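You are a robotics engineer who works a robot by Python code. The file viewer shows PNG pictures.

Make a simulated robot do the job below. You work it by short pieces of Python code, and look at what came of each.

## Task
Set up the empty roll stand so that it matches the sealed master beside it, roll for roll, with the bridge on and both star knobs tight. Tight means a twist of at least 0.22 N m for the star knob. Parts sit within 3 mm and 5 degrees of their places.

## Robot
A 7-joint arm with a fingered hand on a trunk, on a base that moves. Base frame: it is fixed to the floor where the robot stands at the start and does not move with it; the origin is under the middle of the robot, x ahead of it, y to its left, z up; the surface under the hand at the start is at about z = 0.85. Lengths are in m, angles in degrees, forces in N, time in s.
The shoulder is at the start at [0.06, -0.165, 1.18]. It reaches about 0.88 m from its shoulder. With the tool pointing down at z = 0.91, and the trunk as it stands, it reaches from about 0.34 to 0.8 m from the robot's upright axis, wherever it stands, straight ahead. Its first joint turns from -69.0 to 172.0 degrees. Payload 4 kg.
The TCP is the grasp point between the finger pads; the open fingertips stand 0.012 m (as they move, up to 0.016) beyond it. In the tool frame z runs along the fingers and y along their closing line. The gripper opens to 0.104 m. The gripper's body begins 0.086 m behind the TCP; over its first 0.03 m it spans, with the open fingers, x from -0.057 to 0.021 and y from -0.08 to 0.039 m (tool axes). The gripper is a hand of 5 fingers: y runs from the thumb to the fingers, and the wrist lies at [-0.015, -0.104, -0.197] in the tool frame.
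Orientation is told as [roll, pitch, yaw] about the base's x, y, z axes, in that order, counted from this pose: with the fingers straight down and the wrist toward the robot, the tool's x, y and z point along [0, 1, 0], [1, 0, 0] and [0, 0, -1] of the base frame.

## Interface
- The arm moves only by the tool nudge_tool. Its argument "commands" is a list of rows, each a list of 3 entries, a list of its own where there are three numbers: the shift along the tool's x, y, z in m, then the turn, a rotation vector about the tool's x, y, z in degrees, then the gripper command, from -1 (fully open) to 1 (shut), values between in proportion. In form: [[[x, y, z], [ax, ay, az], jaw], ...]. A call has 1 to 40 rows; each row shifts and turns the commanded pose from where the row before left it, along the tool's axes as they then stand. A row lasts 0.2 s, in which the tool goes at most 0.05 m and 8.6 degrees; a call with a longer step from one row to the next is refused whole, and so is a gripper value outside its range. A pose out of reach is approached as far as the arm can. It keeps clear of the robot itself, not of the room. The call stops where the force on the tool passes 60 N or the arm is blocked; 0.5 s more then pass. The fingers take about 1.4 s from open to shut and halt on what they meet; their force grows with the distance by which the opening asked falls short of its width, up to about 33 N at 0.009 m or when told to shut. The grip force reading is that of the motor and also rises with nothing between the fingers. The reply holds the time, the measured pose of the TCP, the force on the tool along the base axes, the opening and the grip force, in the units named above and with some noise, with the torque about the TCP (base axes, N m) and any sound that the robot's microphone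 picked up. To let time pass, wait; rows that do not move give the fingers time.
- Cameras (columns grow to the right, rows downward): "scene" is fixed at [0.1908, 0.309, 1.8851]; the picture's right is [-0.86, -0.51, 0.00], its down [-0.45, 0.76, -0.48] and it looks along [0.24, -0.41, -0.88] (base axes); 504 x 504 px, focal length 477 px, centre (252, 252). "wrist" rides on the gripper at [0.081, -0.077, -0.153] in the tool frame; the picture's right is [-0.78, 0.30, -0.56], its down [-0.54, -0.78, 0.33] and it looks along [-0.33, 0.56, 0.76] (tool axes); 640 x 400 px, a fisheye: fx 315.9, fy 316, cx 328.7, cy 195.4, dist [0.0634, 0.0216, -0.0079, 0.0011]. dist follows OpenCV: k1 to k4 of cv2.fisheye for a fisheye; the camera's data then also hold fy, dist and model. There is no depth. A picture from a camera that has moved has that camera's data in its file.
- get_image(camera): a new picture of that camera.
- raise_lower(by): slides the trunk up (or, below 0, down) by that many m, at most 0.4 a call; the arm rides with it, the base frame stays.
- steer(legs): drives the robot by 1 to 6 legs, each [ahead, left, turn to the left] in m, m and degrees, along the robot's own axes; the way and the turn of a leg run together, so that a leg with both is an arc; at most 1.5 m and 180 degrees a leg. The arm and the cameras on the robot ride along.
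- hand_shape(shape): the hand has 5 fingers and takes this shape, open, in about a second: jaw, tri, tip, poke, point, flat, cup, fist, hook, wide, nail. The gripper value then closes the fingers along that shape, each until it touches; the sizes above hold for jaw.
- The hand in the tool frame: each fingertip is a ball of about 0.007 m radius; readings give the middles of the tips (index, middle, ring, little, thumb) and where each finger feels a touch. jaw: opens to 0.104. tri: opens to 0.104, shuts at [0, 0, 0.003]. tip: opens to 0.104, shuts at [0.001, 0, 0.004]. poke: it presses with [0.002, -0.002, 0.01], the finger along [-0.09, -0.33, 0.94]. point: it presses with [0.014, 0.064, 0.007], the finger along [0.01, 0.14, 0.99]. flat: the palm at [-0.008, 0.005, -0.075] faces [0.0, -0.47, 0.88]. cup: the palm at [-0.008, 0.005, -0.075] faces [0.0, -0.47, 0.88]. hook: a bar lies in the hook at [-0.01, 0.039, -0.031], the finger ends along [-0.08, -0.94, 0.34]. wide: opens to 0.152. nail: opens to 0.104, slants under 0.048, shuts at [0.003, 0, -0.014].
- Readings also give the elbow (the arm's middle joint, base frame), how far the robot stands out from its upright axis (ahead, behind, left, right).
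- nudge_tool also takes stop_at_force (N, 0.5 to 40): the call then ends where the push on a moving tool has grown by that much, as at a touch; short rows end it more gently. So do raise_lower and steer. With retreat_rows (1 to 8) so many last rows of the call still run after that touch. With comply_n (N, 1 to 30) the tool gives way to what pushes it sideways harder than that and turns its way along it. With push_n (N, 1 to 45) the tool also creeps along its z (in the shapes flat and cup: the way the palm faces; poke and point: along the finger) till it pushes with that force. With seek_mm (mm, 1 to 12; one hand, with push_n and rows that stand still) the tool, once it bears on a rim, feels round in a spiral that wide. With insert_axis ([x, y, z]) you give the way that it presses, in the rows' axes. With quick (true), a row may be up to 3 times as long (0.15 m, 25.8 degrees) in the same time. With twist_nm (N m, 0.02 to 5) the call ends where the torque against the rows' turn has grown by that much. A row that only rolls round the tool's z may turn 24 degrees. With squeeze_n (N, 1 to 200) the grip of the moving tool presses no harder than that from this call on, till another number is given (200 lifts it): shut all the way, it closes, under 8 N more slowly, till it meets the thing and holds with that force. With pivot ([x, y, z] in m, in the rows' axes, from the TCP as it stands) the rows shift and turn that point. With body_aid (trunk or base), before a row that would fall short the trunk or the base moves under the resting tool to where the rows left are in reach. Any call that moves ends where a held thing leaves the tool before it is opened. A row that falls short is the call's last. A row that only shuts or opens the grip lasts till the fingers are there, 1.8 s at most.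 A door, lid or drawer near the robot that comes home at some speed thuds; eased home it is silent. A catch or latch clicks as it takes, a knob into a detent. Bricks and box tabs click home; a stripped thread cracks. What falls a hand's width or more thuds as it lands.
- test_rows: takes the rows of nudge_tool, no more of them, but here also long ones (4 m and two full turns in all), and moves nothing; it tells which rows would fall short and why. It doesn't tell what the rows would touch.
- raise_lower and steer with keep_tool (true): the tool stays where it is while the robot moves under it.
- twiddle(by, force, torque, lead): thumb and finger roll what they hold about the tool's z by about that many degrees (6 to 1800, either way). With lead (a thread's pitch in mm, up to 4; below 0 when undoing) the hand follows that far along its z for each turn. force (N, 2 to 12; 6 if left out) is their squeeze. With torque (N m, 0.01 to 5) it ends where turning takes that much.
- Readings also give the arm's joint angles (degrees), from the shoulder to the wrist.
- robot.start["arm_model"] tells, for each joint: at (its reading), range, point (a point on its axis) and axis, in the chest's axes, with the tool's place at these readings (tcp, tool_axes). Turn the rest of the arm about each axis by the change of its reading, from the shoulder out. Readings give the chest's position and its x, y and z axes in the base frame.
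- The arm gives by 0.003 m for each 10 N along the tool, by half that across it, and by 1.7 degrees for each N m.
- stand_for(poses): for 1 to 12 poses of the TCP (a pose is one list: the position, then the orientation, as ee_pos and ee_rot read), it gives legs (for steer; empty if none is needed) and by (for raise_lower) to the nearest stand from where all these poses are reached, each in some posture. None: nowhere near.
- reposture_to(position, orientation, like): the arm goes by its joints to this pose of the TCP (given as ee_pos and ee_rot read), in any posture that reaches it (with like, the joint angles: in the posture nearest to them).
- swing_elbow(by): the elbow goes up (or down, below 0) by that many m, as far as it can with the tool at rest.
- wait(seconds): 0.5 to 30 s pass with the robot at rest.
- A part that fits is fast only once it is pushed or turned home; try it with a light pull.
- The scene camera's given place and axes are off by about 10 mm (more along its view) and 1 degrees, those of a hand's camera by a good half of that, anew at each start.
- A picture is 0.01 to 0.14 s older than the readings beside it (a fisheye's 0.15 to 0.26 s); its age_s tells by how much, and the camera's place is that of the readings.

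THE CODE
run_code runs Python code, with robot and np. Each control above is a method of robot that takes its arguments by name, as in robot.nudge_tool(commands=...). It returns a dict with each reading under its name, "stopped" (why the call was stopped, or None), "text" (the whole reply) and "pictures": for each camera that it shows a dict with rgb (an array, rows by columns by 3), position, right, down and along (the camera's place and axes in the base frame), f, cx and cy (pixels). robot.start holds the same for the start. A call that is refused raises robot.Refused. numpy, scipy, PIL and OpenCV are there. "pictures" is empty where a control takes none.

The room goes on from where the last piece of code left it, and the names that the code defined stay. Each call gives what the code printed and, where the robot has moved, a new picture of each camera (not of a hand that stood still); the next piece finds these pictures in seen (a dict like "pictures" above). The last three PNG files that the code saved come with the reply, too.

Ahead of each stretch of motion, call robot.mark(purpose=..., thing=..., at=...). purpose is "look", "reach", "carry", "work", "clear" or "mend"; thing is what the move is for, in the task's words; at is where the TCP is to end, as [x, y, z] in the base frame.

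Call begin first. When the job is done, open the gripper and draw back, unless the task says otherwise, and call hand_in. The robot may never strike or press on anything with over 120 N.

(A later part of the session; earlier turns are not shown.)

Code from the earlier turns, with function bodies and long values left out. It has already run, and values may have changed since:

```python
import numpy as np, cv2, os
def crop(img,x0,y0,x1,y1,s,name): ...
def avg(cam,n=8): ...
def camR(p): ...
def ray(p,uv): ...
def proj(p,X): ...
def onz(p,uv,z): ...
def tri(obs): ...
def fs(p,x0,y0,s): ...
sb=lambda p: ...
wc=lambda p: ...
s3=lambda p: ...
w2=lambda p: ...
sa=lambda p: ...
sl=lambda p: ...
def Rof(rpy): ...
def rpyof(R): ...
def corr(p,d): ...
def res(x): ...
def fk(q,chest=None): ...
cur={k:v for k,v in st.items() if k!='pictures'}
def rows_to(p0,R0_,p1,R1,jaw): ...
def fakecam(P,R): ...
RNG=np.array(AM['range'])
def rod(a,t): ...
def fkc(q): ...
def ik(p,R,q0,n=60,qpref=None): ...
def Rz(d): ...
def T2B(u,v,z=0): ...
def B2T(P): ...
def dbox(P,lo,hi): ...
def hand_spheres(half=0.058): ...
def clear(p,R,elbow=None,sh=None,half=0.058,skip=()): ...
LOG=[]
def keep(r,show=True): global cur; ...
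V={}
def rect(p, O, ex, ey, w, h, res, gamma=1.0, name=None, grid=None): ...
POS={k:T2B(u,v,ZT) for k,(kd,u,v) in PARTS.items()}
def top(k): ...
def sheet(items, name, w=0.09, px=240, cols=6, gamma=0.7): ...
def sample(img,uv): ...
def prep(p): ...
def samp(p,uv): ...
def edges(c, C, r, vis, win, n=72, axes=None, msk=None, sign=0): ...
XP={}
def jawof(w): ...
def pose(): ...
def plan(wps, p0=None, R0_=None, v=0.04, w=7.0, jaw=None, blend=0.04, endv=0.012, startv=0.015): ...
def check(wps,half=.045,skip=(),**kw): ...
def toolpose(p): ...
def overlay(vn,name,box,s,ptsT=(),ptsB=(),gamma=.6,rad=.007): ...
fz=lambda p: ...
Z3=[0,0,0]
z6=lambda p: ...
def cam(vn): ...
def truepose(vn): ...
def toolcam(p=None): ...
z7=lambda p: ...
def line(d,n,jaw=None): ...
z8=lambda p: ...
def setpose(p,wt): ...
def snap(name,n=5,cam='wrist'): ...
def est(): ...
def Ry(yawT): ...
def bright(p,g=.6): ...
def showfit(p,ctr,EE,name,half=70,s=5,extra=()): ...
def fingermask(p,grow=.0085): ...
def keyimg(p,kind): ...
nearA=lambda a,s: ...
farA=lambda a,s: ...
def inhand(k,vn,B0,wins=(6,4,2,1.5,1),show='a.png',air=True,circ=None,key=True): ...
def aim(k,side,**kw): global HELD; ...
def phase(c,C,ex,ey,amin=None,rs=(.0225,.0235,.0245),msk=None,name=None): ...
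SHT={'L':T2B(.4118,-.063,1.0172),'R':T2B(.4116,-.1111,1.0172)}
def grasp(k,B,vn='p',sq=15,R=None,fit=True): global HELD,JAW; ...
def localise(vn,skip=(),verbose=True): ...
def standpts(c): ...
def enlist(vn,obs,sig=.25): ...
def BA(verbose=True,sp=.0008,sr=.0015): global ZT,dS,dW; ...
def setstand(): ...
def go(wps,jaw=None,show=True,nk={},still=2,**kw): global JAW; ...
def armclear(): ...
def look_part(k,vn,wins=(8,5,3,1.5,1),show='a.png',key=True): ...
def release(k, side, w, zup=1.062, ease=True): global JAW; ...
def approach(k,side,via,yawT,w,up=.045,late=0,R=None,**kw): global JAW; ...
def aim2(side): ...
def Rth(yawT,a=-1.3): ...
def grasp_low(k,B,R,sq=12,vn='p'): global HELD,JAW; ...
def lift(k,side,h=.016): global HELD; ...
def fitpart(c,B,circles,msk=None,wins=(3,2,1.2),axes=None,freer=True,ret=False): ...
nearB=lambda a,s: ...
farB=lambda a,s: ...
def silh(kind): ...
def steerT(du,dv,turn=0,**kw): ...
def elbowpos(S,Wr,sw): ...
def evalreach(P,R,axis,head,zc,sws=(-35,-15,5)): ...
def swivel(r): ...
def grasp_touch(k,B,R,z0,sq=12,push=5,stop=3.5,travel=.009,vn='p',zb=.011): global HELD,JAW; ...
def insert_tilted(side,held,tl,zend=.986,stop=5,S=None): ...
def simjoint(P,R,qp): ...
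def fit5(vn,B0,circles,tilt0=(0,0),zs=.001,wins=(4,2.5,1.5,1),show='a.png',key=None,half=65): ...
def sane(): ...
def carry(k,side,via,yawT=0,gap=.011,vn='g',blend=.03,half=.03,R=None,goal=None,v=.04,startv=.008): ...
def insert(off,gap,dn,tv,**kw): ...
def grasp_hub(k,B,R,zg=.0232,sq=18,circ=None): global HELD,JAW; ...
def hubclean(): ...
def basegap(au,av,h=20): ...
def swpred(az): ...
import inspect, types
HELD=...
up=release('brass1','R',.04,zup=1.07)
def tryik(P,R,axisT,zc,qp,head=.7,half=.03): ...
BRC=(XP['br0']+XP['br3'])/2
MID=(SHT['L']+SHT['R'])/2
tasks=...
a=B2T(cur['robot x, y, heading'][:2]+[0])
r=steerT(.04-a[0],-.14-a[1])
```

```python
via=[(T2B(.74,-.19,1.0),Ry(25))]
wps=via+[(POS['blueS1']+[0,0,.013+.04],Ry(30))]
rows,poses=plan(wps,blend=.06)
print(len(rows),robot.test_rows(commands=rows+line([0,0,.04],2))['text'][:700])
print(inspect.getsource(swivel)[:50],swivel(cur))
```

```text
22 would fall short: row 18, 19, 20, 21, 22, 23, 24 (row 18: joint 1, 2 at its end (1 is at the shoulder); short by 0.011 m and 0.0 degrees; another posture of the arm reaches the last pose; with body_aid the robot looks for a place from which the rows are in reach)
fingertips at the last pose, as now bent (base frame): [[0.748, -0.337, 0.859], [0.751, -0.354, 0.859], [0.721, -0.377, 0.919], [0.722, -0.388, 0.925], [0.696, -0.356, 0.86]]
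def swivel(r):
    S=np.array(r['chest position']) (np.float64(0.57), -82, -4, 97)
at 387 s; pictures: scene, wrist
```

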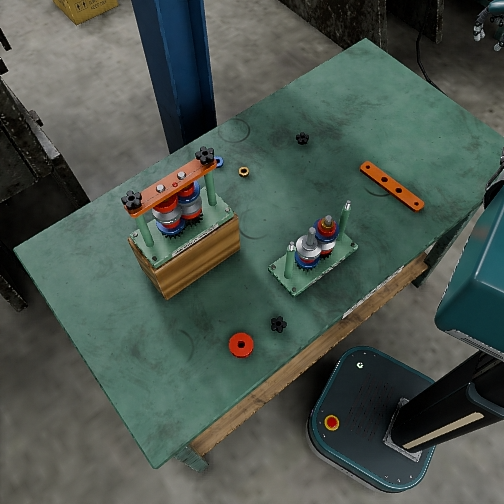

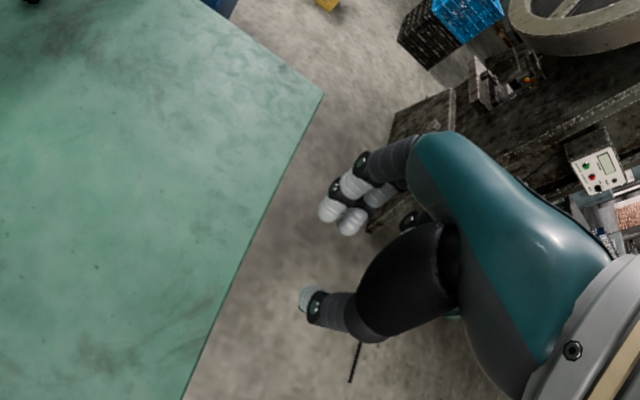

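```python
def jpath(P,R,qp,q0=None):
    ch=np.array(cur['chest position']);H=Rz(cur['robot x, y, heading'][2]);q0=np.array(cur['joint angles']) if q0 is None else q0
    q,e,a,Pj=ik(H.T@(P-ch),H.T@R,qp,qpref=np.array(qp,float));pa=np.array(cur['ee_pos']);dev=0;zm=9;cm=9
    for s in np.linspace(0,1,15):
        t,Rr,Pj,_=fkc(q0+(q-q0)*s);t=H@t+ch;Rr=H@Rr;Pj=Pj@H.T+ch;d=P-pa;k_=np.clip((t-pa)@d/(d@d+1e-9),0,1);dev=max(dev,np.linalg.norm(t-pa-k_*d));zm=min(zm,t[2]);cm=min(cm,clear(t,Rr,Pj[3],Pj[1],half=.04)[1][0])
    sw=swivel({'chest position':ch,'robot x, y, heading':cur['robot x, y, heading'],'ee_rot':rpyof(R),'ee_pos':P,'elbow':Pj[3]})
    return q,e,dev,zm,cm,sw
for (u,v,z) in[(.6,-.62,1.07),(.64,-.5,1.08),(.68,-.35,1.1),(.72,-.2,1.12),(.64,-.5,1.15)]:
    for yw in(5,25):
        for qp in([20,80,-45,85,65,-30,30],[35,65,-45,85,60,-50,20],[5,90,-45,85,60,-15,40]):
            q,e,dev,zm,cm,sw=jpath(T2B(u,v,z),Ry(yw),qp);print((u,v,z),yw,q.round().astype(int).tolist(),round(e,3),'dev',round(dev,3),'zmin',round(zm,3),'cl',cm,'sw',sw[3])
```

```text
(0.6, -0.62, 1.07) 5 [51, 111, -76, 87, 115, -32, -16] 0.0 dev 0.06 zmin 1.056 cl 0.32 sw 26
(0.6, -0.62, 1.07) 5 [59, 110, -80, 87, 111, -35, -14] 0.0 dev 0.057 zmin 1.054 cl 0.32 sw 21
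(0.6, -0.62, 1.07) 5 [47, 111, -74, 87, 118, -31, -17] 0.0 dev 0.061 zmin 1.057 cl 0.32 sw 28
(0.6, -0.62, 1.07) 25 [59, 107, -80, 77, 132, -45, -50] 0.0 dev 0.085 zmin 1.043 cl 0.32 sw 21
(0.6, -0.62, 1.07) 25 [67, 106, -84, 77, 128, -47, -48] 0.0 dev 0.086 zmin 1.041 cl 0.32 sw 17
(0.6, -0.62, 1.07) 25 [55, 107, -78, 77, 134, -44, -51] 0.0 dev 0.085 zmin 1.044 cl 0.32 sw 23
(0.64, -0.5, 1.08) 5 [29, 107, -50, 99, 89, -33, 21] 0.0 dev 0.063 zmin 1.035 cl 0.312 sw 24
(0.64, -0.5, 1.08) 5 [41, 105, -58, 99, 86, -37, 20] 0.0 dev 0.064 zmin 1.029 cl 0.312 sw 19
(0.64, -0.5, 1.08) 5 [20, 110, -45, 99, 92, -28, 21] 0.0 dev 0.062 zmin 1.041 cl 0.312 sw 30
(0.64, -0.5, 1.08) 25 [41, 103, -58, 92, 113, -38, -22] 0.0 dev 0.073 zmin 1.033 cl 0.32 sw 19
(0.64, -0.5, 1.08) 25 [49, 102, -64, 92, 110, -40, -21] 0.0 dev 0.071 zmin 1.029 cl 0.32 sw 16
(0.64, -0.5, 1.08) 25 [35, 104, -54, 92, 116, -37, -23] 0.0 dev 0.073 zmin 1.036 cl 0.32 sw 21
(0.68, -0.35, 1.1) 5 [38, 81, -36, 105, 62, -65, 40] 0.0 dev 0.133 zmin 0.956 cl 0.255 sw -7
(0.68, -0.35, 1.1) 5 [40, 82, -38, 105, 62, -65, 40] 0.0 dev 0.132 zmin 0.957 cl 0.256 sw -6
(0.68, -0.35, 1.1) 5 [36, 81, -33, 105, 61, -66, 40] 0.0 dev 0.134 zmin 0.955 cl 0.255 sw -8
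(0.68, -0.35, 1.1) 25 [37, 83, -35, 100, 78, -57, 11] 0.0 dev 0.124 zmin 0.972 cl 0.262 sw -5
(0.68, -0.35, 1.1) 25 [40, 84, -38, 100, 79, -56, 11] 0.0 dev 0.123 zmin 0.973 cl 0.262 sw -5
(0.68, -0.35, 1.1) 25 [34, 83, -31, 100, 78, -58, 11] 0.0 dev 0.126 zmin 0.971 cl 0.261 sw -6
(0.72, -0.2, 1.12) 5 [60, 56, -48, 98, 48, -83, 47] 0.0 dev 0.21 zmin 0.883 cl 0.158 sw -23
(0.72, -0.2, 1.12) 5 [58, 54, -44, 98, 47, -85, 46] 0.0 dev 0.212 zmin 0.882 cl 0.158 sw -26
(0.72, -0.2, 1.12) 5 [60, 56, -48, 98, 48, -83, 47] 0.0 dev 0.21 zmin 0.883 cl 0.158 sw -23
(0.72, -0.2, 1.12) 25 [60, 59, -47, 95, 61, -73, 24] 0.0 dev 0.195 zmin 0.9 cl 0.188 sw -22
(0.72, -0.2, 1.12) 25 [57, 58, -44, 95, 60, -75, 23] 0.0 dev 0.197 zmin 0.899 cl 0.188 sw -24
(0.72, -0.2, 1.12) 25 [60, 59, -47, 95, 61, -73, 24] 0.0 dev 0.195 zmin 0.9 cl 0.188 sw -22
(0.64, -0.5, 1.15) 5 [36, 109, -46, 99, 94, -44, 16] 0.0 dev 0.076 zmin 1.064 cl 0.32 sw 17
(0.64, -0.5, 1.15) 5 [48, 106, -53, 99, 90, -49, 16] 0.0 dev 0.076 zmin 1.058 cl 0.32 sw 11
(0.64, -0.5, 1.15) 5 [27, 112, -42, 99, 99, -39, 15] 0.0 dev 0.076 zmin 1.069 cl 0.32 sw 23
(0.64, -0.5, 1.15) 25 [44, 105, -51, 92, 112, -49, -19] 0.0 dev 0.083 zmin 1.067 cl 0.32 sw 11
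(0.64, -0.5, 1.15) 25 [53, 103, -56, 92, 108, -52, -17] 0.0 dev 0.08 zmin 1.063 cl 0.32 sw 7
(0.64, -0.5, 1.15) 25 [39, 106, -47, 92, 115, -47, -20] 0.0 dev 0.084 zmin 1.071 cl 0.32 sw 14
at 387 s; pictures: none, as the robot has not moved
```

```python
Pt=T2B(.645,-.49,1.075);Rt=Ry(14)
q,e,dev,zm,cm,sw=jpath(Pt,Rt,[41,105,-58,96,95,-38,0]);print(q.round(),dev,zm,sw)
r=keep(robot.reposture_to(position=[float(a) for a in Pt],orientation=[float(a) for a in rpyof(Rt)],like=[float(a) for a in q]));print(swivel(cur))
via=[(T2B(.775,-.14,.955),Ry(30))]
wps=via+[(POS['blueS1']+[0,0,.013+.04],Ry(30))]
rows,poses=plan(wps,blend=.06)
print(len(rows),robot.test_rows(commands=rows+line([0,0,.04],2))['text'][:300])
ax=cur['robot x, y, heading']
for P_,R_ in poses[-6:]+[(POS['blueS1']+[0,0,.012],Ry(30))]: print(B2T(P_).round(3),evalreach(P_,R_,ax[:2],ax[2],cur['chest position'][2],sws=(-50,-35,-20)))
```

```text
[ 41. 103. -58.  97.  96. -36.   4.] 0.06890700619297203 1.026197004227602 (np.float64(0.47), -53, -5, 18)
t 389.6 stop None pos [0.4385, -0.6796, 1.0746] rot [0.0, 0.0, -6.1] F [0.0, -0.2, 0.7] M [0.0, -0.02, -0.02] w 0.0384 g 0.1 
   q [42.5, 103.3, -58.9, 97.5, 94.7, -36.4, 4.7] elbowT [ 0.245 -0.595  1.365] base [-0.0098, -0.1424, 0.8] chest [-0.007, -0.1469, 1.3117]
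(np.float64(0.47), -53, -5, 19)
14 every row is in reach
fingertips at the last pose, as now bent (base frame): [[0.749, -0.338, 0.859], [0.752, -0.355, 0.859], [0.721, -0.378, 0.919], [0.722, -0.389, 0.925], [0.696, -0.357, 0.86]]
[ 0.752 -0.202  0.976] (np.float64(0.534), [('stand', 0.138, 'fore'), ('stand', 0.169, 'fore'), ('mbridge', 0.178, 'cam')])
[ 0.765 -0.166  0.964] (np.float64(0.553), [('stand', 0.119, 'fore'), ('mbridge', 0.148, 'cam'), ('mbridge', 0.148, 'cam')])
[ 0.778 -0.134  0.946] (np.float64(0.575), [('stand', 0.101, 'fore'), ('mbridge', 0.122, 'cam'), ('mbridge', 0.122, 'cam')])
[ 0.789 -0.107  0.925] (np.float64(0.596), [('stand', 0.085, 'fore'), ('block', 0.092, 'cam'), ('block', 0.092, 'cam')])
[ 0.797 -0.091  0.91 ] (np.float64(0.61), [('block', 0.073, 'cam'), ('block', 0.073, 'cam'), ('block', 0.073, 'cam')])
[ 0.801 -0.082  0.903] (np.float64(0.618), [('block', 0.065, 'cam'), ('block', 0.065, 'cam'), ('block', 0.065, 'cam')])
[ 0.801 -0.082  0.862] (np.float64(0.633), [('stand', 0.055, 'fore'), ('block', 0.06, 'cam'), ('block', 0.06, 'cam')])
at 390 s; pictures: scene, wrist
```

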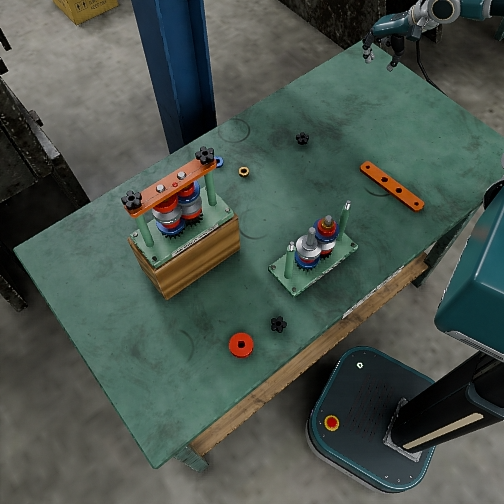

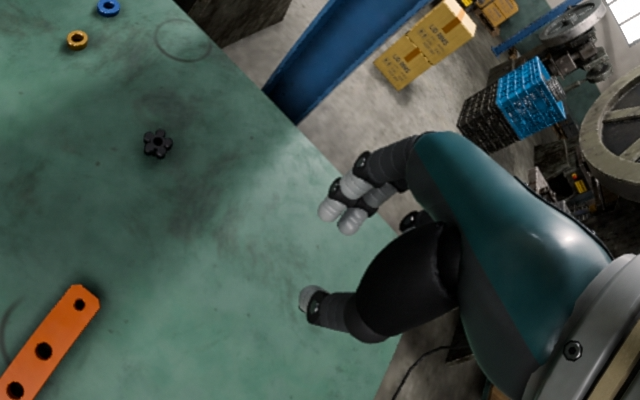

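```python
snap('pass1')
B,good=approach('blueS1','L',via,30,.05,up=.04,blend=.06);print(good)
```

```text
14 rows ('block', (0.065, 'cam')) every row is in reach
t 393.6 stop None pos [0.7238, -0.3516, 0.9002] rot [0.2, 0.2, 10.0] F [0.5, -0.1, -0.2] M [-0.03, 0.07, 0.03] w 0.0498 g 0.0 
   q [55.8, 30.3, -57.3, 53.2, 52.9, -46.3, 9.8] elbowT [ 0.452 -0.32   1.153] base [-0.0098, -0.1424, 0.8] chest [-0.0025, -0.1444, 1.312]
arm ('block', (0.065, 'cam'))
blueS1 moved by [ 0.3 -1.6  0. ] radii [17.6 17.6] 67 0.15
True
at 394 s; pictures: scene, wrist, c.png
```

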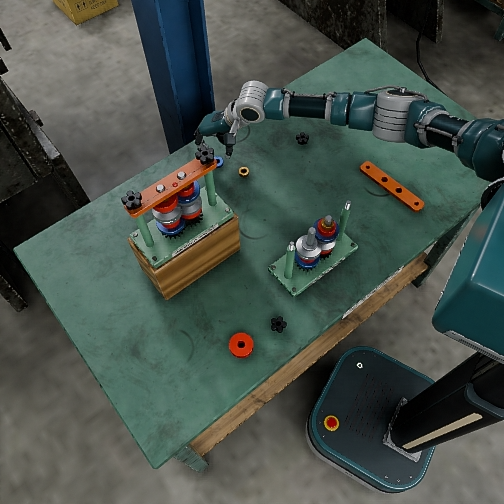

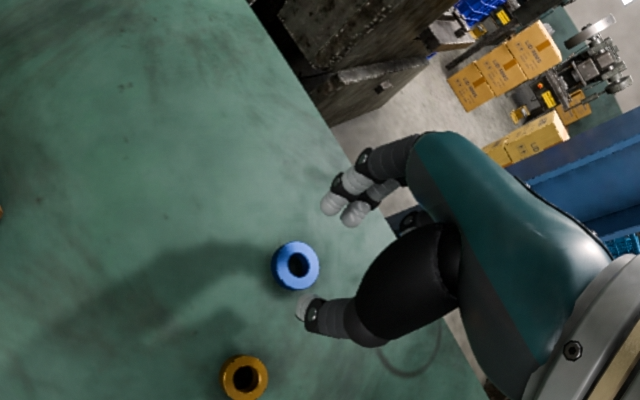

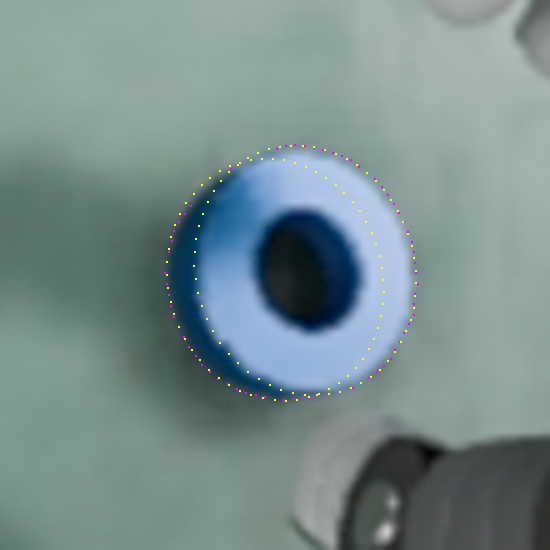

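```python
Bn,g_=look_part('brass2','p',show=None);print(B2T(Bn),g_)
if g_: POS['brass2']=Bn
ok=grasp_touch('blueS1',B,Ry(30),.0165,sq=11,push=5,stop=4);print(ok,HELD,armclear())
if ok:
    ok=lift('blueS1','L');print(ok)
HELD=inhand('blueS1','g',HELD,air=False)
```

```text
brass2 moved by [ 0.2 -1.9  0. ] radii [13.9 13.9] 57 0.18
[ 0.7263 -0.1199  0.8496] True
t 396.6 stop None pos [0.7265, -0.3535, 0.861] rot [-0.2, -0.1, 10.1] F [-0.5, 0.1, 4.0] M [0.02, 0.01, 0.03] w 0.0499 g 0.2 
   q [55.2, 27.5, -59.7, 45.9, 55.1, -40.3, 6.6] elbowT [ 0.449 -0.31   1.142] base [-0.0098, -0.1424, 0.8] chest [-0.0038, -0.1439, 1.3095]
[[0.008, 0.0308, 0.0048], [-0.0081, 0.032, 0.0039], [-0.0246, -0.0073, -0.0557], [-0.036, -0.0076, -0.0626], [0.0005, -0.0331, 0.0032]] [[0.0127, 0.0332, 0.0121], None, None, None, [0.0041, -0.0375, 0.012]]
no touch
False [ 0.0037 -0.0025  0.0131] ('block', (0.062, 'cam'))
blueS1 in hand [ 3.7 -2.5 13.1] radii [17. 17.] [0, 0] 9
at 397 s; pictures: scene, wrist, a.png
```

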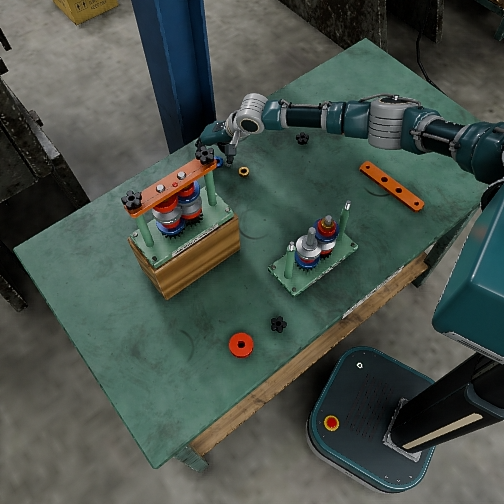

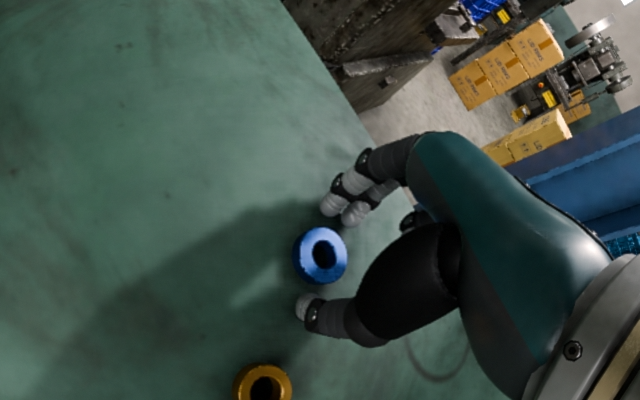

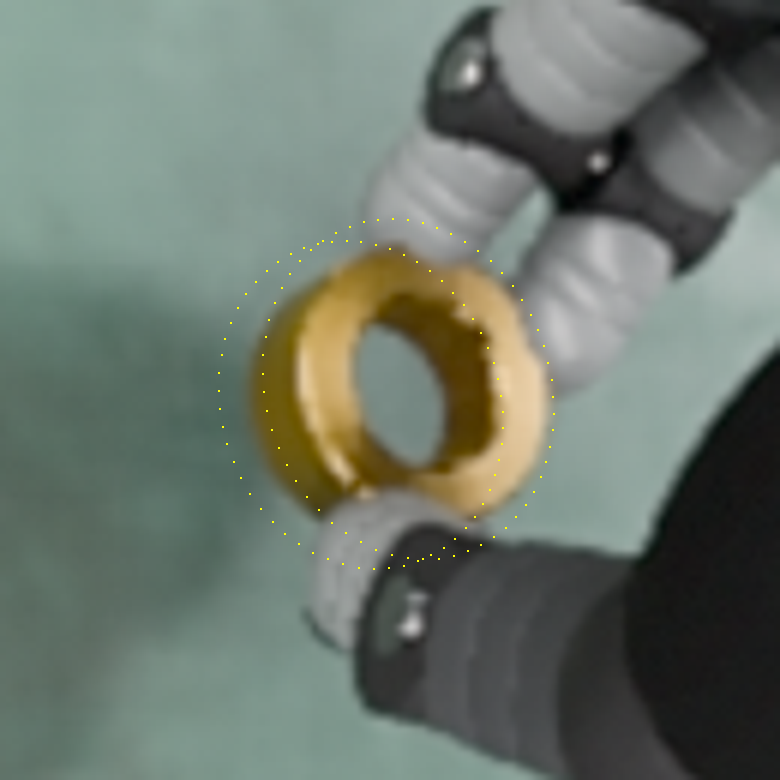

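```python
snap('g');Hh=inhand('blueS1','g',np.array([0,-.001,.0115]),air=False,show=None)
if np.abs(Hh[:2]-[.001,-.001]).max()<.003:
    JAW=1.;r=keep(robot.nudge_tool(commands=[[Z3,Z3,1.0]]*4,squeeze_n=11,push_n=5));print(r['fingertips'],r.get('touch'))
    snap('g');ft=np.array(cur['fingertips']);HELD=np.array([0,((ft[0,1]+ft[1,1])/2+ft[4,1])/2+.001,.011])
    tch=cur.get('touch') or [None]*5
    ok=all(tch[i] is not None for i in(0,1,4)) and cur['grasp_force']>.85*11;print(ok)
    if ok: ok=lift('blueS1','L');print(ok)
    HELD=inhand('blueS1','g',HELD,air=False)
```

```text
blueS1 in hand [ 2.6 -1.8 11.5] radii [17.6 17.6] [33, 28] 0.27
t 397.9 stop None pos [0.7274, -0.3539, 0.8628] rot [-0.2, -0.1, 10.0] F [0.6, -0.7, 3.9] M [-0.01, 0.0, -0.01] w 0.0221 g 6.4 
   q [55.4, 27.4, -59.6, 45.6, 55.2, -40.4, 6.5] elbowT [ 0.449 -0.308  1.14 ] base [-0.0098, -0.1424, 0.8] chest [-0.0037, -0.1439, 1.3094]
[[0.0078, 0.0171, 0.0045], [-0.0077, 0.017, 0.0043], [-0.0246, -0.0073, -0.0557], [-0.036, -0.0076, -0.0626], [0.0, -0.0255, 0.004]] [[0.0076, 0.0161, 0.009], [-0.0052, 0.0115, 0.0046], None, None, [0.0019, -0.0236, 0.0078]]
False
blueS1 in hand [ 2.6 -4.3 11. ] radii [17. 17.] [15, 25] 0.18
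at 398 s; pictures: scene, wrist, a.png
```

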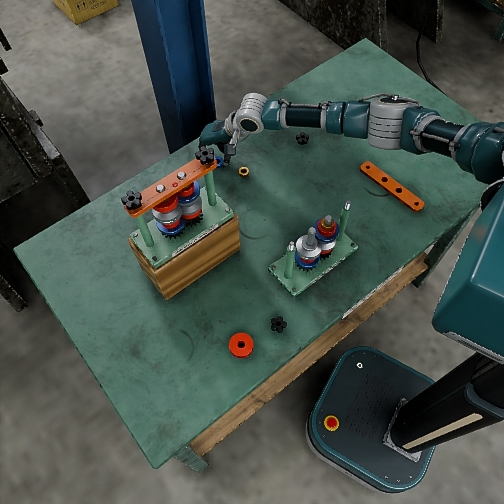

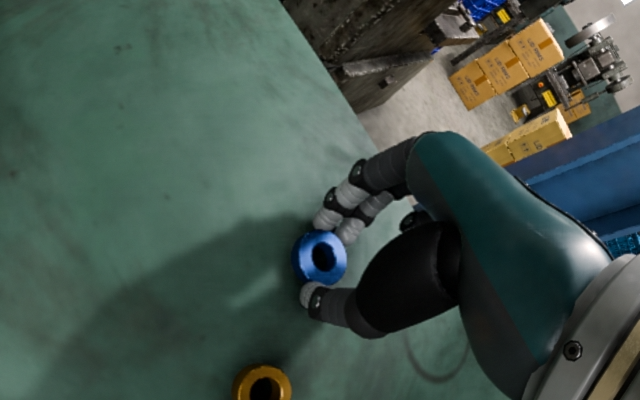

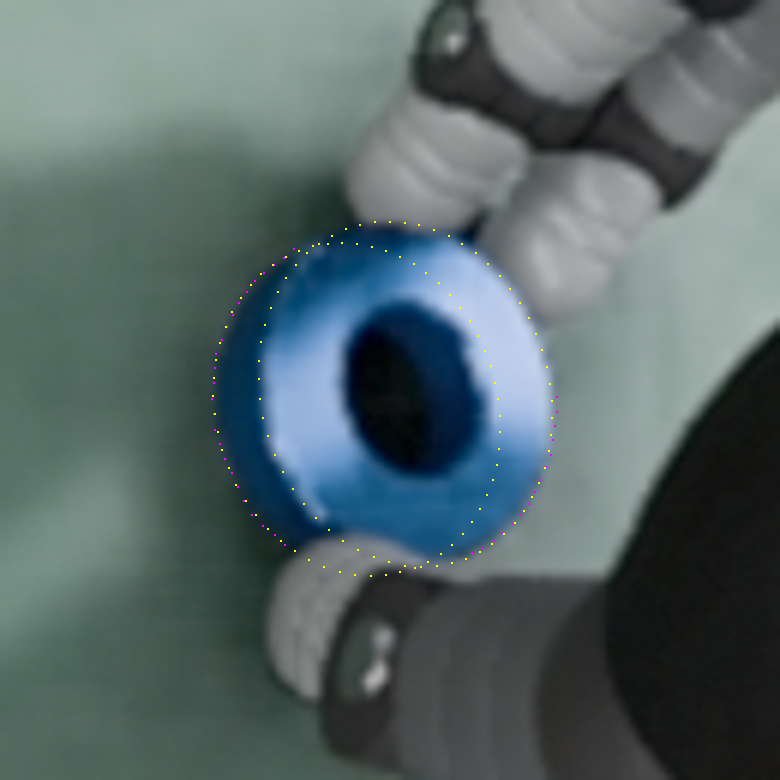

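```python
for l in LOG:
    if .018<l['gripper_width']<.03 and l['ee_pos'][2]<.9 and l['grasp_force']>3: print(l['clock'],l['ee_pos'],l['gripper_width'],l['grasp_force'],l['wrist_force'],[l['fingertips'][i] for i in(0,1,4)],l.get('touch'))
r=keep(robot.nudge_tool(commands=[[Z3,Z3,1.0]]*3,squeeze_n=11,push_n=5));print(r['fingertips'],r.get('touch'));print(r['text'][-400:])
```

```text
69.6 [0.4671, -0.4303, 0.8641] 0.0194 11.9 [-0.3, 0.4, -0.4] [[0.0086, 0.016, 0.0045], [-0.008, 0.0157, 0.0034], [0.0015, -0.0205, 0.0026]] [[0.008, 0.0113, 0.0035], [-0.0059, 0.0108, 0.0045], None, None, [0.0003, -0.0135, 0.0022]]
99.8 [0.4663, -0.56, 0.8622] 0.0246 8.5 [0.5, 0.4, 1.1] [[0.0085, 0.0186, 0.0037], [-0.0074, 0.0186, 0.0043], [0.0003, -0.023, 0.003]] [[0.0078, 0.015, 0.0052], [-0.0066, 0.0138, 0.004], None, None, [0.001, -0.0178, 0.0027]]
108.8 [0.4776, -0.5427, 0.8629] 0.0254 8.1 [0.1, 0.4, 1.0] [[0.0087, 0.0198, 0.0044], [-0.0097, 0.0175, 0.0048], [0.0001, -0.0233, 0.003]] [[0.0077, 0.0154, 0.0041], [-0.0065, 0.0131, 0.004], None, None, [0.0007, -0.018, 0.004]]
113.7 [0.4794, -0.5407, 0.8609] 0.0277 11.3 [0.0, -0.1, 4.9] [[0.0086, 0.0201, 0.004], [-0.0085, 0.0191, 0.0037], [-0.0001, -0.0213, 0.0027]] [[0.0077, 0.0163, 0.0043], [-0.0084, 0.015, 0.0062], None, None, [0.001, -0.0188, 0.0043]]
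114.7 [0.4784, -0.5407, 0.8764] 0.0283 11.1 [0.1, -0.5, -0.9] [[0.0086, 0.0201, 0.004], [-0.0093, 0.0191, 0.003], [-0.0001, -0.0213, 0.0027]] [[0.0078, 0.0156, 0.0024], [-0.007, 0.014, 0.0035], None, None, [0.0008, -0.0172, 0.0033]]
230.8 [0.441, 0.1535, 0.8752] 0.0236 17.2 [0.0, -1.2, 3.9] [[0.0082, 0.0108, 0.003], [-0.0068, 0.0113, 0.0047], [0.0012, -0.0315, 0.0031]] [[0.0069, 0.0075, 0.0044], [-0.0056, 0.0091, 0.0079], None, None, [-0.0002, -0.0269, 0.0034]]
235.9 [0.4309, 0.1553, 0.8741] 0.0271 18.4 [0.2, -0.1, 2.3] [[0.0079, 0.0171, 0.0048], [-0.0074, 0.0176, 0.003], [0.0003, -0.0256, 0.0039]] [[0.0074, 0.0119, 0.0035], [-0.0055, 0.0141, 0.0067], None, None, [-0.0014, -0.0206, 0.0032]]
250.4 [0.4279, 0.1552, 0.8733] 0.0199 15.8 [-0.1, 0.8, 6.3] [[-0.0001, 0.0151, 0.0051], [-0.0093, -0.0031, -0.0569], [0.0012, -0.0288, 0.0024]] [[0.0021, 0.0145, 0.0105], None, None, None, [0.0007, -0.0243, 0.0033]]
397.9 [0.7274, -0.3539, 0.8628] 0.0221 6.4 [0.6, -0.7, 3.9] [[0.0078, 0.0171, 0.0045], [-0.0077, 0.017, 0.0043], [0.0, -0.0255, 0.004]] [[0.0076, 0.0161, 0.009], [-0.0052, 0.0115, 0.0046], None, None, [0.0019, -0.0236, 0.0078]]
t 399.0 stop None pos [0.7269, -0.3539, 0.8623] rot [-0.2, -0.2, 10.0] F [1.9, -0.3, 5.0] M [0.04, -0.01, -0.01] w 0.023 g 10.4 
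   q [55.2, 27.5, -59.6, 45.9, 55.0, -40.3, 6.7] elbowT [ 0.453 -0.308  1.14 ] base [-0.0098, -0.1424, 0.8] chest [-0.0037, -0.144, 1.3094]
[[0.0088, 0.0175, 0.0043], [-0.0091, 0.0157, 0.0043], [-0.0252, -0.0062, -0.0638], [-0.0362, -0.0068, -0.0695], [-0.0012, -0.0233, 0.0027]] [[0.0079, 0.0157, 0.0065], [-0.0065, 0.0117, 0.0037], None, None, [0.0001, -0.0203, 0.0041]]
, -59.6, 45.9, 55.0, -40.3, 6.7]
elbow: [0.3207, -0.444, 1.1396]
joints allow a turn about the tool's z of: [70.0, -20.0]
trunk travel left (down, up): [-0.805, 0.105]
robot x, y, heading: [-0.0098, -0.1424, 0.8]
stands out: [0.787, 0.24, 0.24, 0.384]
chest position: [-0.0037, -0.144, 1.3094]
chest axes: [[0.9999, 0.0145, -0.0028], [-0.0145, 0.9999, 0.0026], [0.0028, -0.0025, 1.0]]
stops so far: 1
at 399 s; pictures: scene, wrist
```

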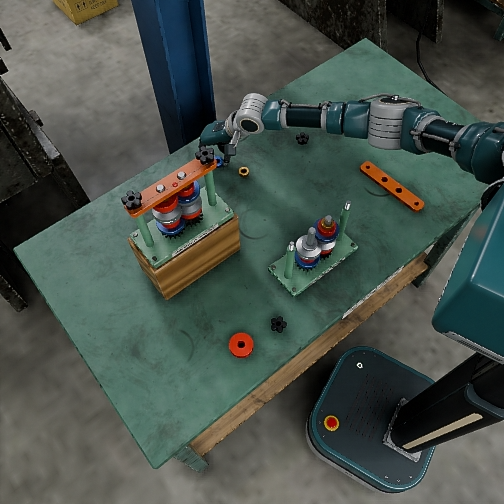

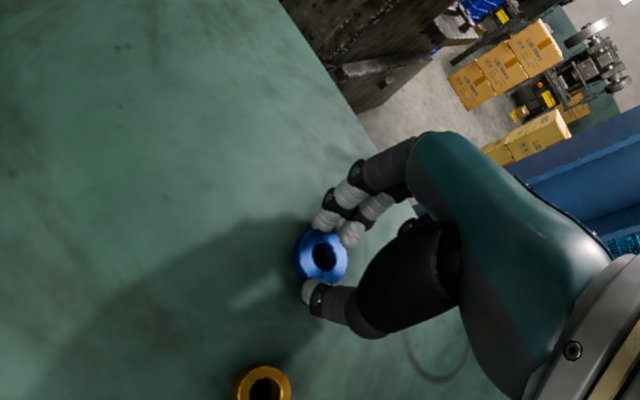

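```python
ok=lift('blueS1','L');print(ok)
HELD=inhand('blueS1','g',np.array([.002,-.003,.0115]),air=False)
```

```text
t 400.3 stop None pos [0.7247, -0.3541, 0.8759] rot [-0.1, -0.2, 10.0] F [0.2, 0.6, -1.2] M [-0.01, 0.01, -0.01] w 0.0224 g 10.9 
   q [55.4, 29.0, -59.4, 49.2, 54.2, -42.2, 8.5] elbowT [ 0.449 -0.315  1.144] base [-0.0098, -0.1424, 0.8] chest [-0.0032, -0.1442, 1.3083]
[[0.0085, 0.0174, 0.0044], [-0.0091, 0.0157, 0.0043], [-0.0254, -0.0045, -0.0646], [-0.0373, -0.0064, -0.07], [-0.0012, -0.0233, 0.0027]] [[0.0075, 0.014, 0.0041], [-0.0076, 0.0124, 0.0046], None, None, [-0.0018, -0.0189, 0.0035]]
True
blueS1 in hand [ 1.6 -3.1 11.5] radii [17.6 17.6] [19, 20] 0.25
at 400 s; pictures: scene, wrist, a.png
```

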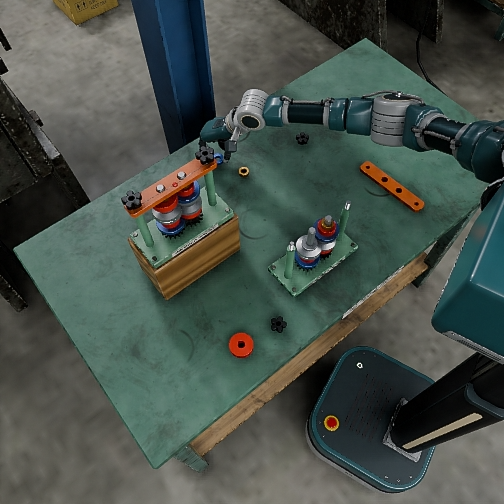

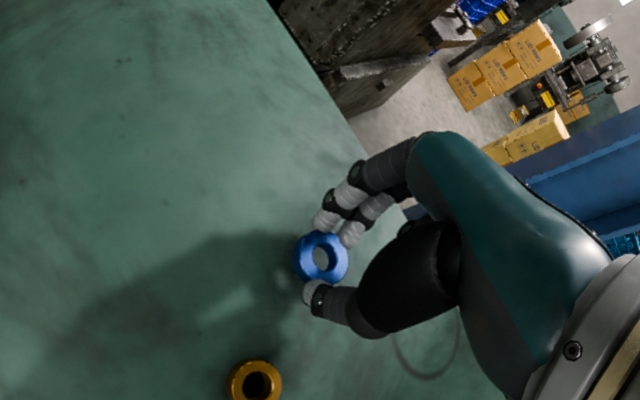

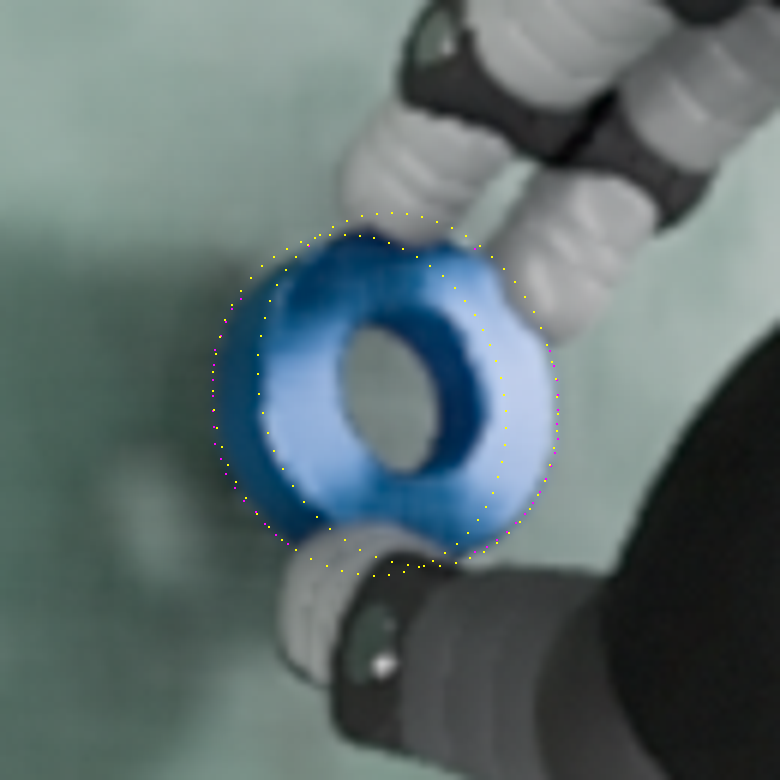

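```python
V['g0']=V['g'];r=keep(robot.wait(seconds=.6));print(r['fingertips'],r.get('touch'));snap('g')
for vn in('g0','g'):
    print(inhand('blueS1',vn,np.array([.002,-.003,.0115]),air=True,show='a.png' if vn=='g' else 'b.png'))
```

```text
t 400.9 stop None pos [0.7248, -0.3539, 0.876] rot [-0.1, -0.2, 10.0] F [0.7, 0.4, -0.7] M [-0.03, -0.03, 0.0] w 0.0225 g 10.8 
   q [55.4, 29.0, -59.4, 49.2, 54.2, -42.2, 8.5] elbowT [ 0.449 -0.315  1.144] base [-0.0098, -0.1424, 0.8] chest [-0.0032, -0.1442, 1.3083]
[[0.0085, 0.0174, 0.0044], [-0.0091, 0.0157, 0.0043], [-0.0253, -0.0046, -0.0658], [-0.0368, -0.0047, -0.0707], [-0.0012, -0.0233, 0.0027]] [[0.0072, 0.0127, 0.0034], [-0.0066, 0.0123, 0.0041], None, None, [-0.0009, -0.0186, 0.0024]]
blueS1 in hand [ 1.3 -3.4 11.5] radii [17.4 17.4  7.9  7.9] [19, 22, 22, 22] 0.2
[ 0.0013 -0.0034  0.0115]
blueS1 in hand [ 1.6 -3.4 11.5] radii [17.3 17.3  7.9  7.9] [20, 25, 22, 22] 0.23
[ 0.0016 -0.0034  0.0115]
at 401 s; pictures: scene, wrist, b.png, a.png
```

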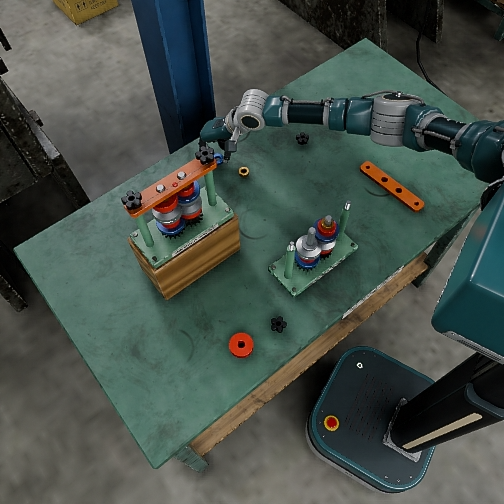

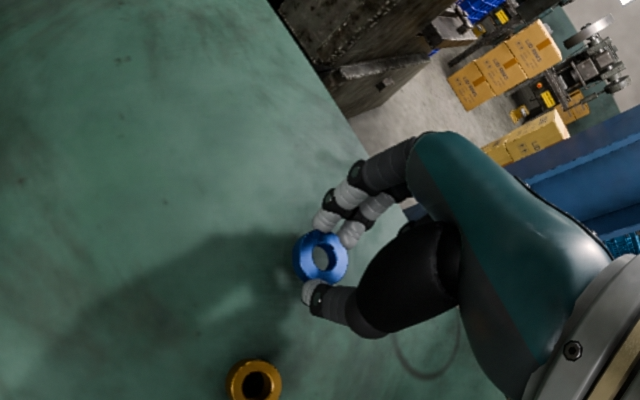

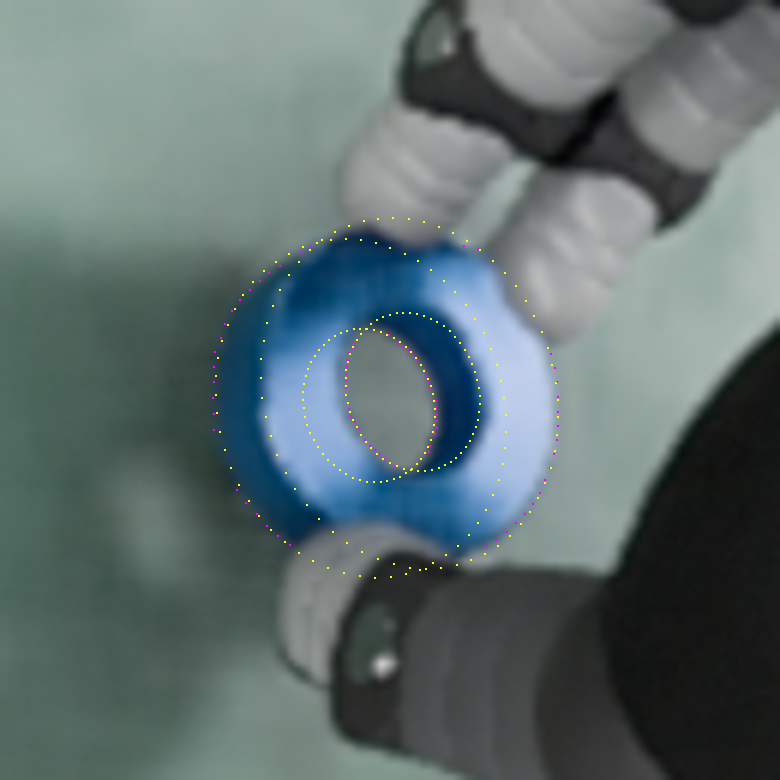

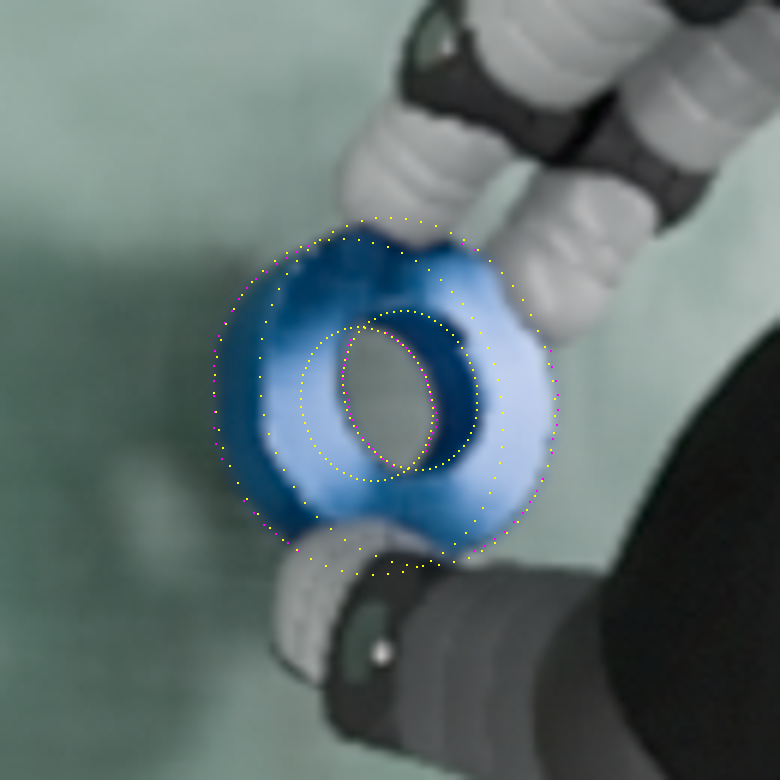

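```python
HELD=np.array([.0015,-.0034,.0115])
wps=[(T2B(.78,-.10,.92),Ry(28)),(T2B(.62,-.12,1.02),Ry(15)),(T2B(.505,-.066,1.068),Ry(0))]
if check(wps,half=.028,blend=.05,startv=.008,v=.035):
    r=go(wps,blend=.05,startv=.008,v=.035,still=0);print(r.get('touch'),armclear())
    if r['stopped'] is None and r.get('touch'):
        r=steerT(-.09,0);print(r.get('touch'))
        if r.get('touch'):
            ok=carry('blueS1','L',[],0,vn=None,blend=.015,half=.028)
            if ok: A=aim('blueS1','L')
```

```text
14 rows; clear ('stand', (0.055, 'hand')) ; every row is in reach
t 404.7 stop None pos [0.452, -0.2346, 1.0669] rot [0.0, 0.0, -19.9] F [-0.8, -0.5, -0.2] M [-0.01, 0.03, 0.03] w 0.0213 g 11.0 
   q [53.9, 39.4, -60.1, 131.3, 31.6, -113.9, 85.9] elbowT [ 0.442 -0.377  1.157] base [-0.0098, -0.1424, 0.8] chest [-0.0036, -0.1457, 1.3083]
[[0.0061, 0.0138, 0.0048], [-0.0063, 0.0122, 0.0044], None, None, [-0.001, -0.019, 0.0026]] ('stand', (0.044, 'hand'))
t 406.5 stop None pos [0.3676, -0.2026, 1.0683] rot [0.0, 0.0, -19.8] F [-0.4, -0.6, -0.3] M [0.01, -0.02, -0.02] w 0.0213 g 11.6 
   q [53.9, 39.4, -60.1, 131.3, 31.6, -113.9, 85.9] elbowT [ 0.353 -0.378  1.155] base [-0.089, -0.1099, 0.7] chest [-0.0888, -0.1149, 1.309]
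TCP [ 0.4147 -0.0647  1.0683] axis [-0.046  -0.1337  0.    ]
[[0.006, 0.014, 0.0053], [-0.0061, 0.0118, 0.0035], None, None, [-0.0011, -0.0192, 0.003]]
3 rows ('stand', (0.007, 'hand')) every row is in reach
t 408.1 stop None pos [0.3673, -0.2021, 1.0409] rot [0.0, 0.0, -19.8] F [-0.7, 0.6, -0.7] M [-0.03, 0.01, 0.02] w 0.0213 g 11.1 
   q [53.6, 41.0, -65.2, 130.4, 29.5, -109.6, 88.7] elbowT [ 0.347 -0.384  1.158] base [-0.0891, -0.1098, 0.7] chest [-0.089, -0.1147, 1.3091]
[[0.0076, 0.0183, 0.0057], [-0.0068, 0.0168, 0.0045], [-0.0253, -0.0046, -0.0658], [-0.0368, -0.0047, -0.0707], [0.0005, -0.0247, 0.003]] [[0.0057, 0.014, 0.0053], [-0.0067, 0.0121, 0.0047], None, None, [-0.0005, -0.0193, 0.0029]]
localise {'m_e_postLtop': [0.0, 0.0], 'm_e_scrBL': [0.1, 0.1], 'm_e_scrFL': [-0.2, -0.1], 'e_scrFR': [-0.0, -0.0]} shift [-1. -0. -1.]
blueS1 in hand [ 1.8 -4.1 11.5] radii [17.3 17.3  8.4  8.4] [11, 22, 10, 15] 0.16
gap 9.4 offset [-0.2  2.7  0. ] tilt [  0.05  -0.01 -19.78]
at 408 s; pictures: scene, wrist, a.png
```

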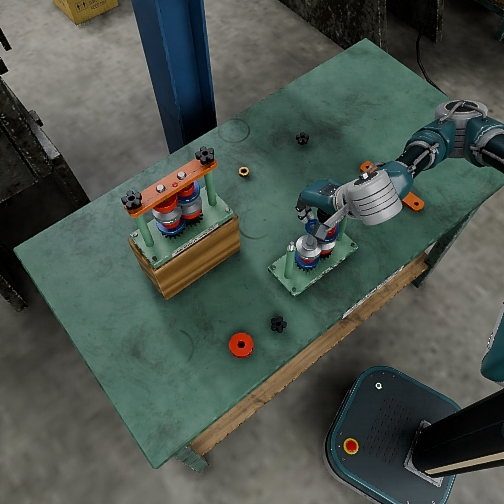

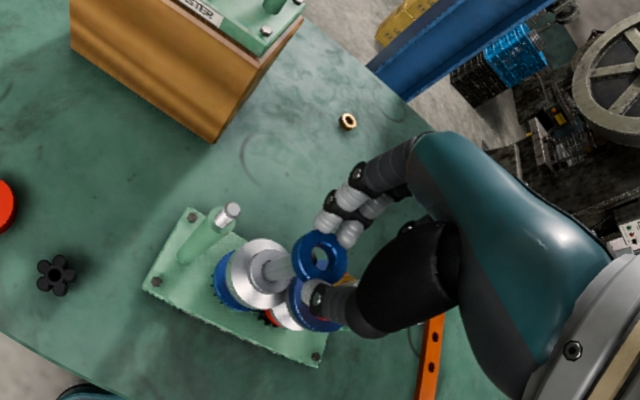

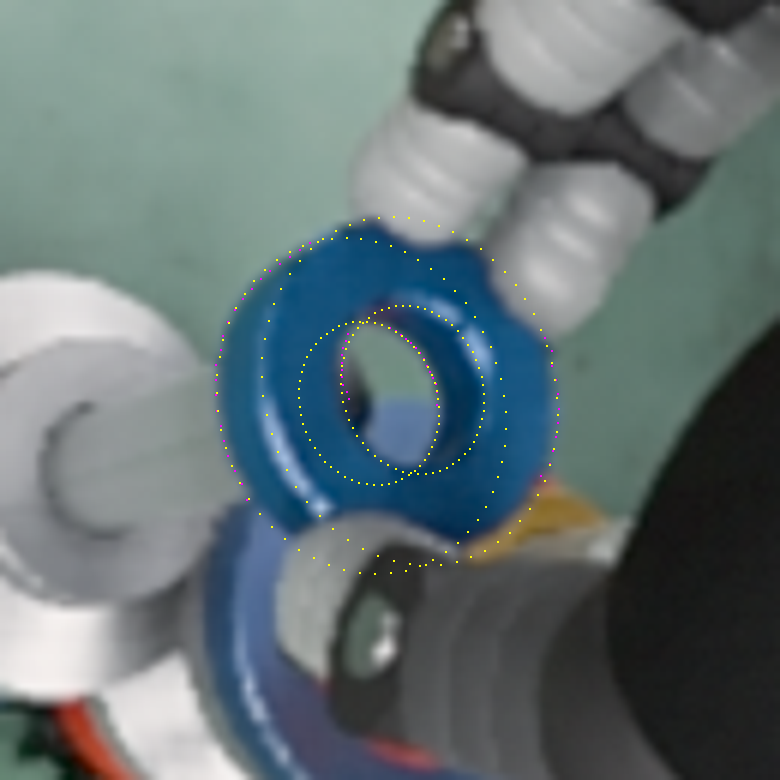

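```python
HELD=np.array([.0018,-.0037,.012]);A=aim2('L')
ok=insert(*A,zend=.986,stop=3.5);print(ok)
```

```text
gap 8.9 offset [-0.2  2.3  0. ] tilt [  0.05  -0.01 -19.78]
t 411.0 stop stopped in row 12: the force on the tool changed by as much as was asked; the commanded pose now lies on the row's line, as far along as the tool got pos [0.3692, -0.2016, 1.0035] rot [0.0, 0.1, -19.8] F [-1.9, 2.3, -1.4] M [-0.01, -0.03, 0.03] w 0.023 g 11.4 
   q [50.3, 41.8, -68.4, 127.8, 24.9, -104.4, 89.3] elbowT [ 0.337 -0.392  1.143] base [-0.0891, -0.1098, 0.7] chest [-0.0897, -0.1141, 1.3083]
[[0.0097, 0.0157, 0.0037], [-0.0086, 0.0161, 0.0039], [-0.0253, -0.0046, -0.0658], [-0.0368, -0.0047, -0.0707], [-0.002, -0.0256, 0.0029]] [[0.0073, 0.0135, 0.004], [-0.0069, 0.0108, 0.0037], None, None, [-0.0027, -0.0201, 0.003]]
False
at 411 s; pictures: scene, wrist
```

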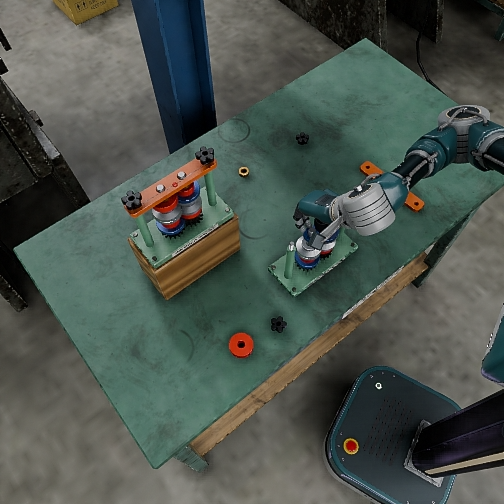

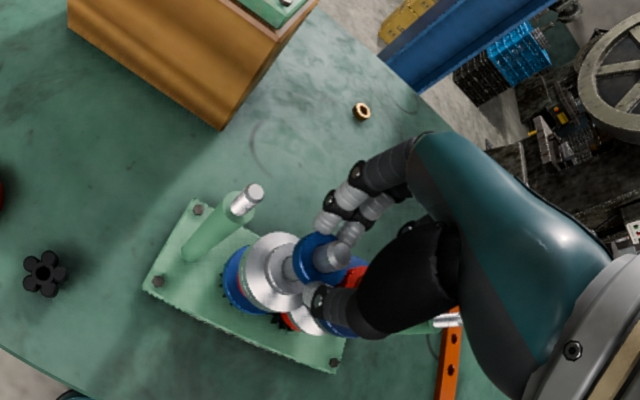

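```python
t,R_=pose();F=np.array([-1.9,2.3,0])
rows=line(R_.T@(F*.00035)+[0,0,.002],1)+line([0,0,.0145],4)
r=keep(robot.nudge_tool(commands=rows,stop_at_force=5));print(r.get('touch'))
up=release('blueS1','L',.048);snap('rel',4)
crop(V['rel']['rgb'],220,170,420,350,5,'a.png')
```

```text
t 412.4 stop None pos [0.3683, -0.2033, 0.9854] rot [-0.1, 0.1, -19.8] F [-2.5, 0.3, 1.0] M [0.0, 0.03, 0.02] w 0.0223 g 11.4 
   q [48.7, 41.8, -69.5, 126.6, 22.7, -102.5, 89.6] elbowT [ 0.333 -0.393  1.138] base [-0.0891, -0.1098, 0.7] chest [-0.0898, -0.1145, 1.3083]
[[0.0072, 0.0129, 0.004], [-0.0061, 0.0113, 0.004], None, None, [-0.0015, -0.0194, 0.0032]]
released 0.0474 [-0.1, 0.3, -0.5] None []
at 414 s; pictures: scene, wrist, a.png
```

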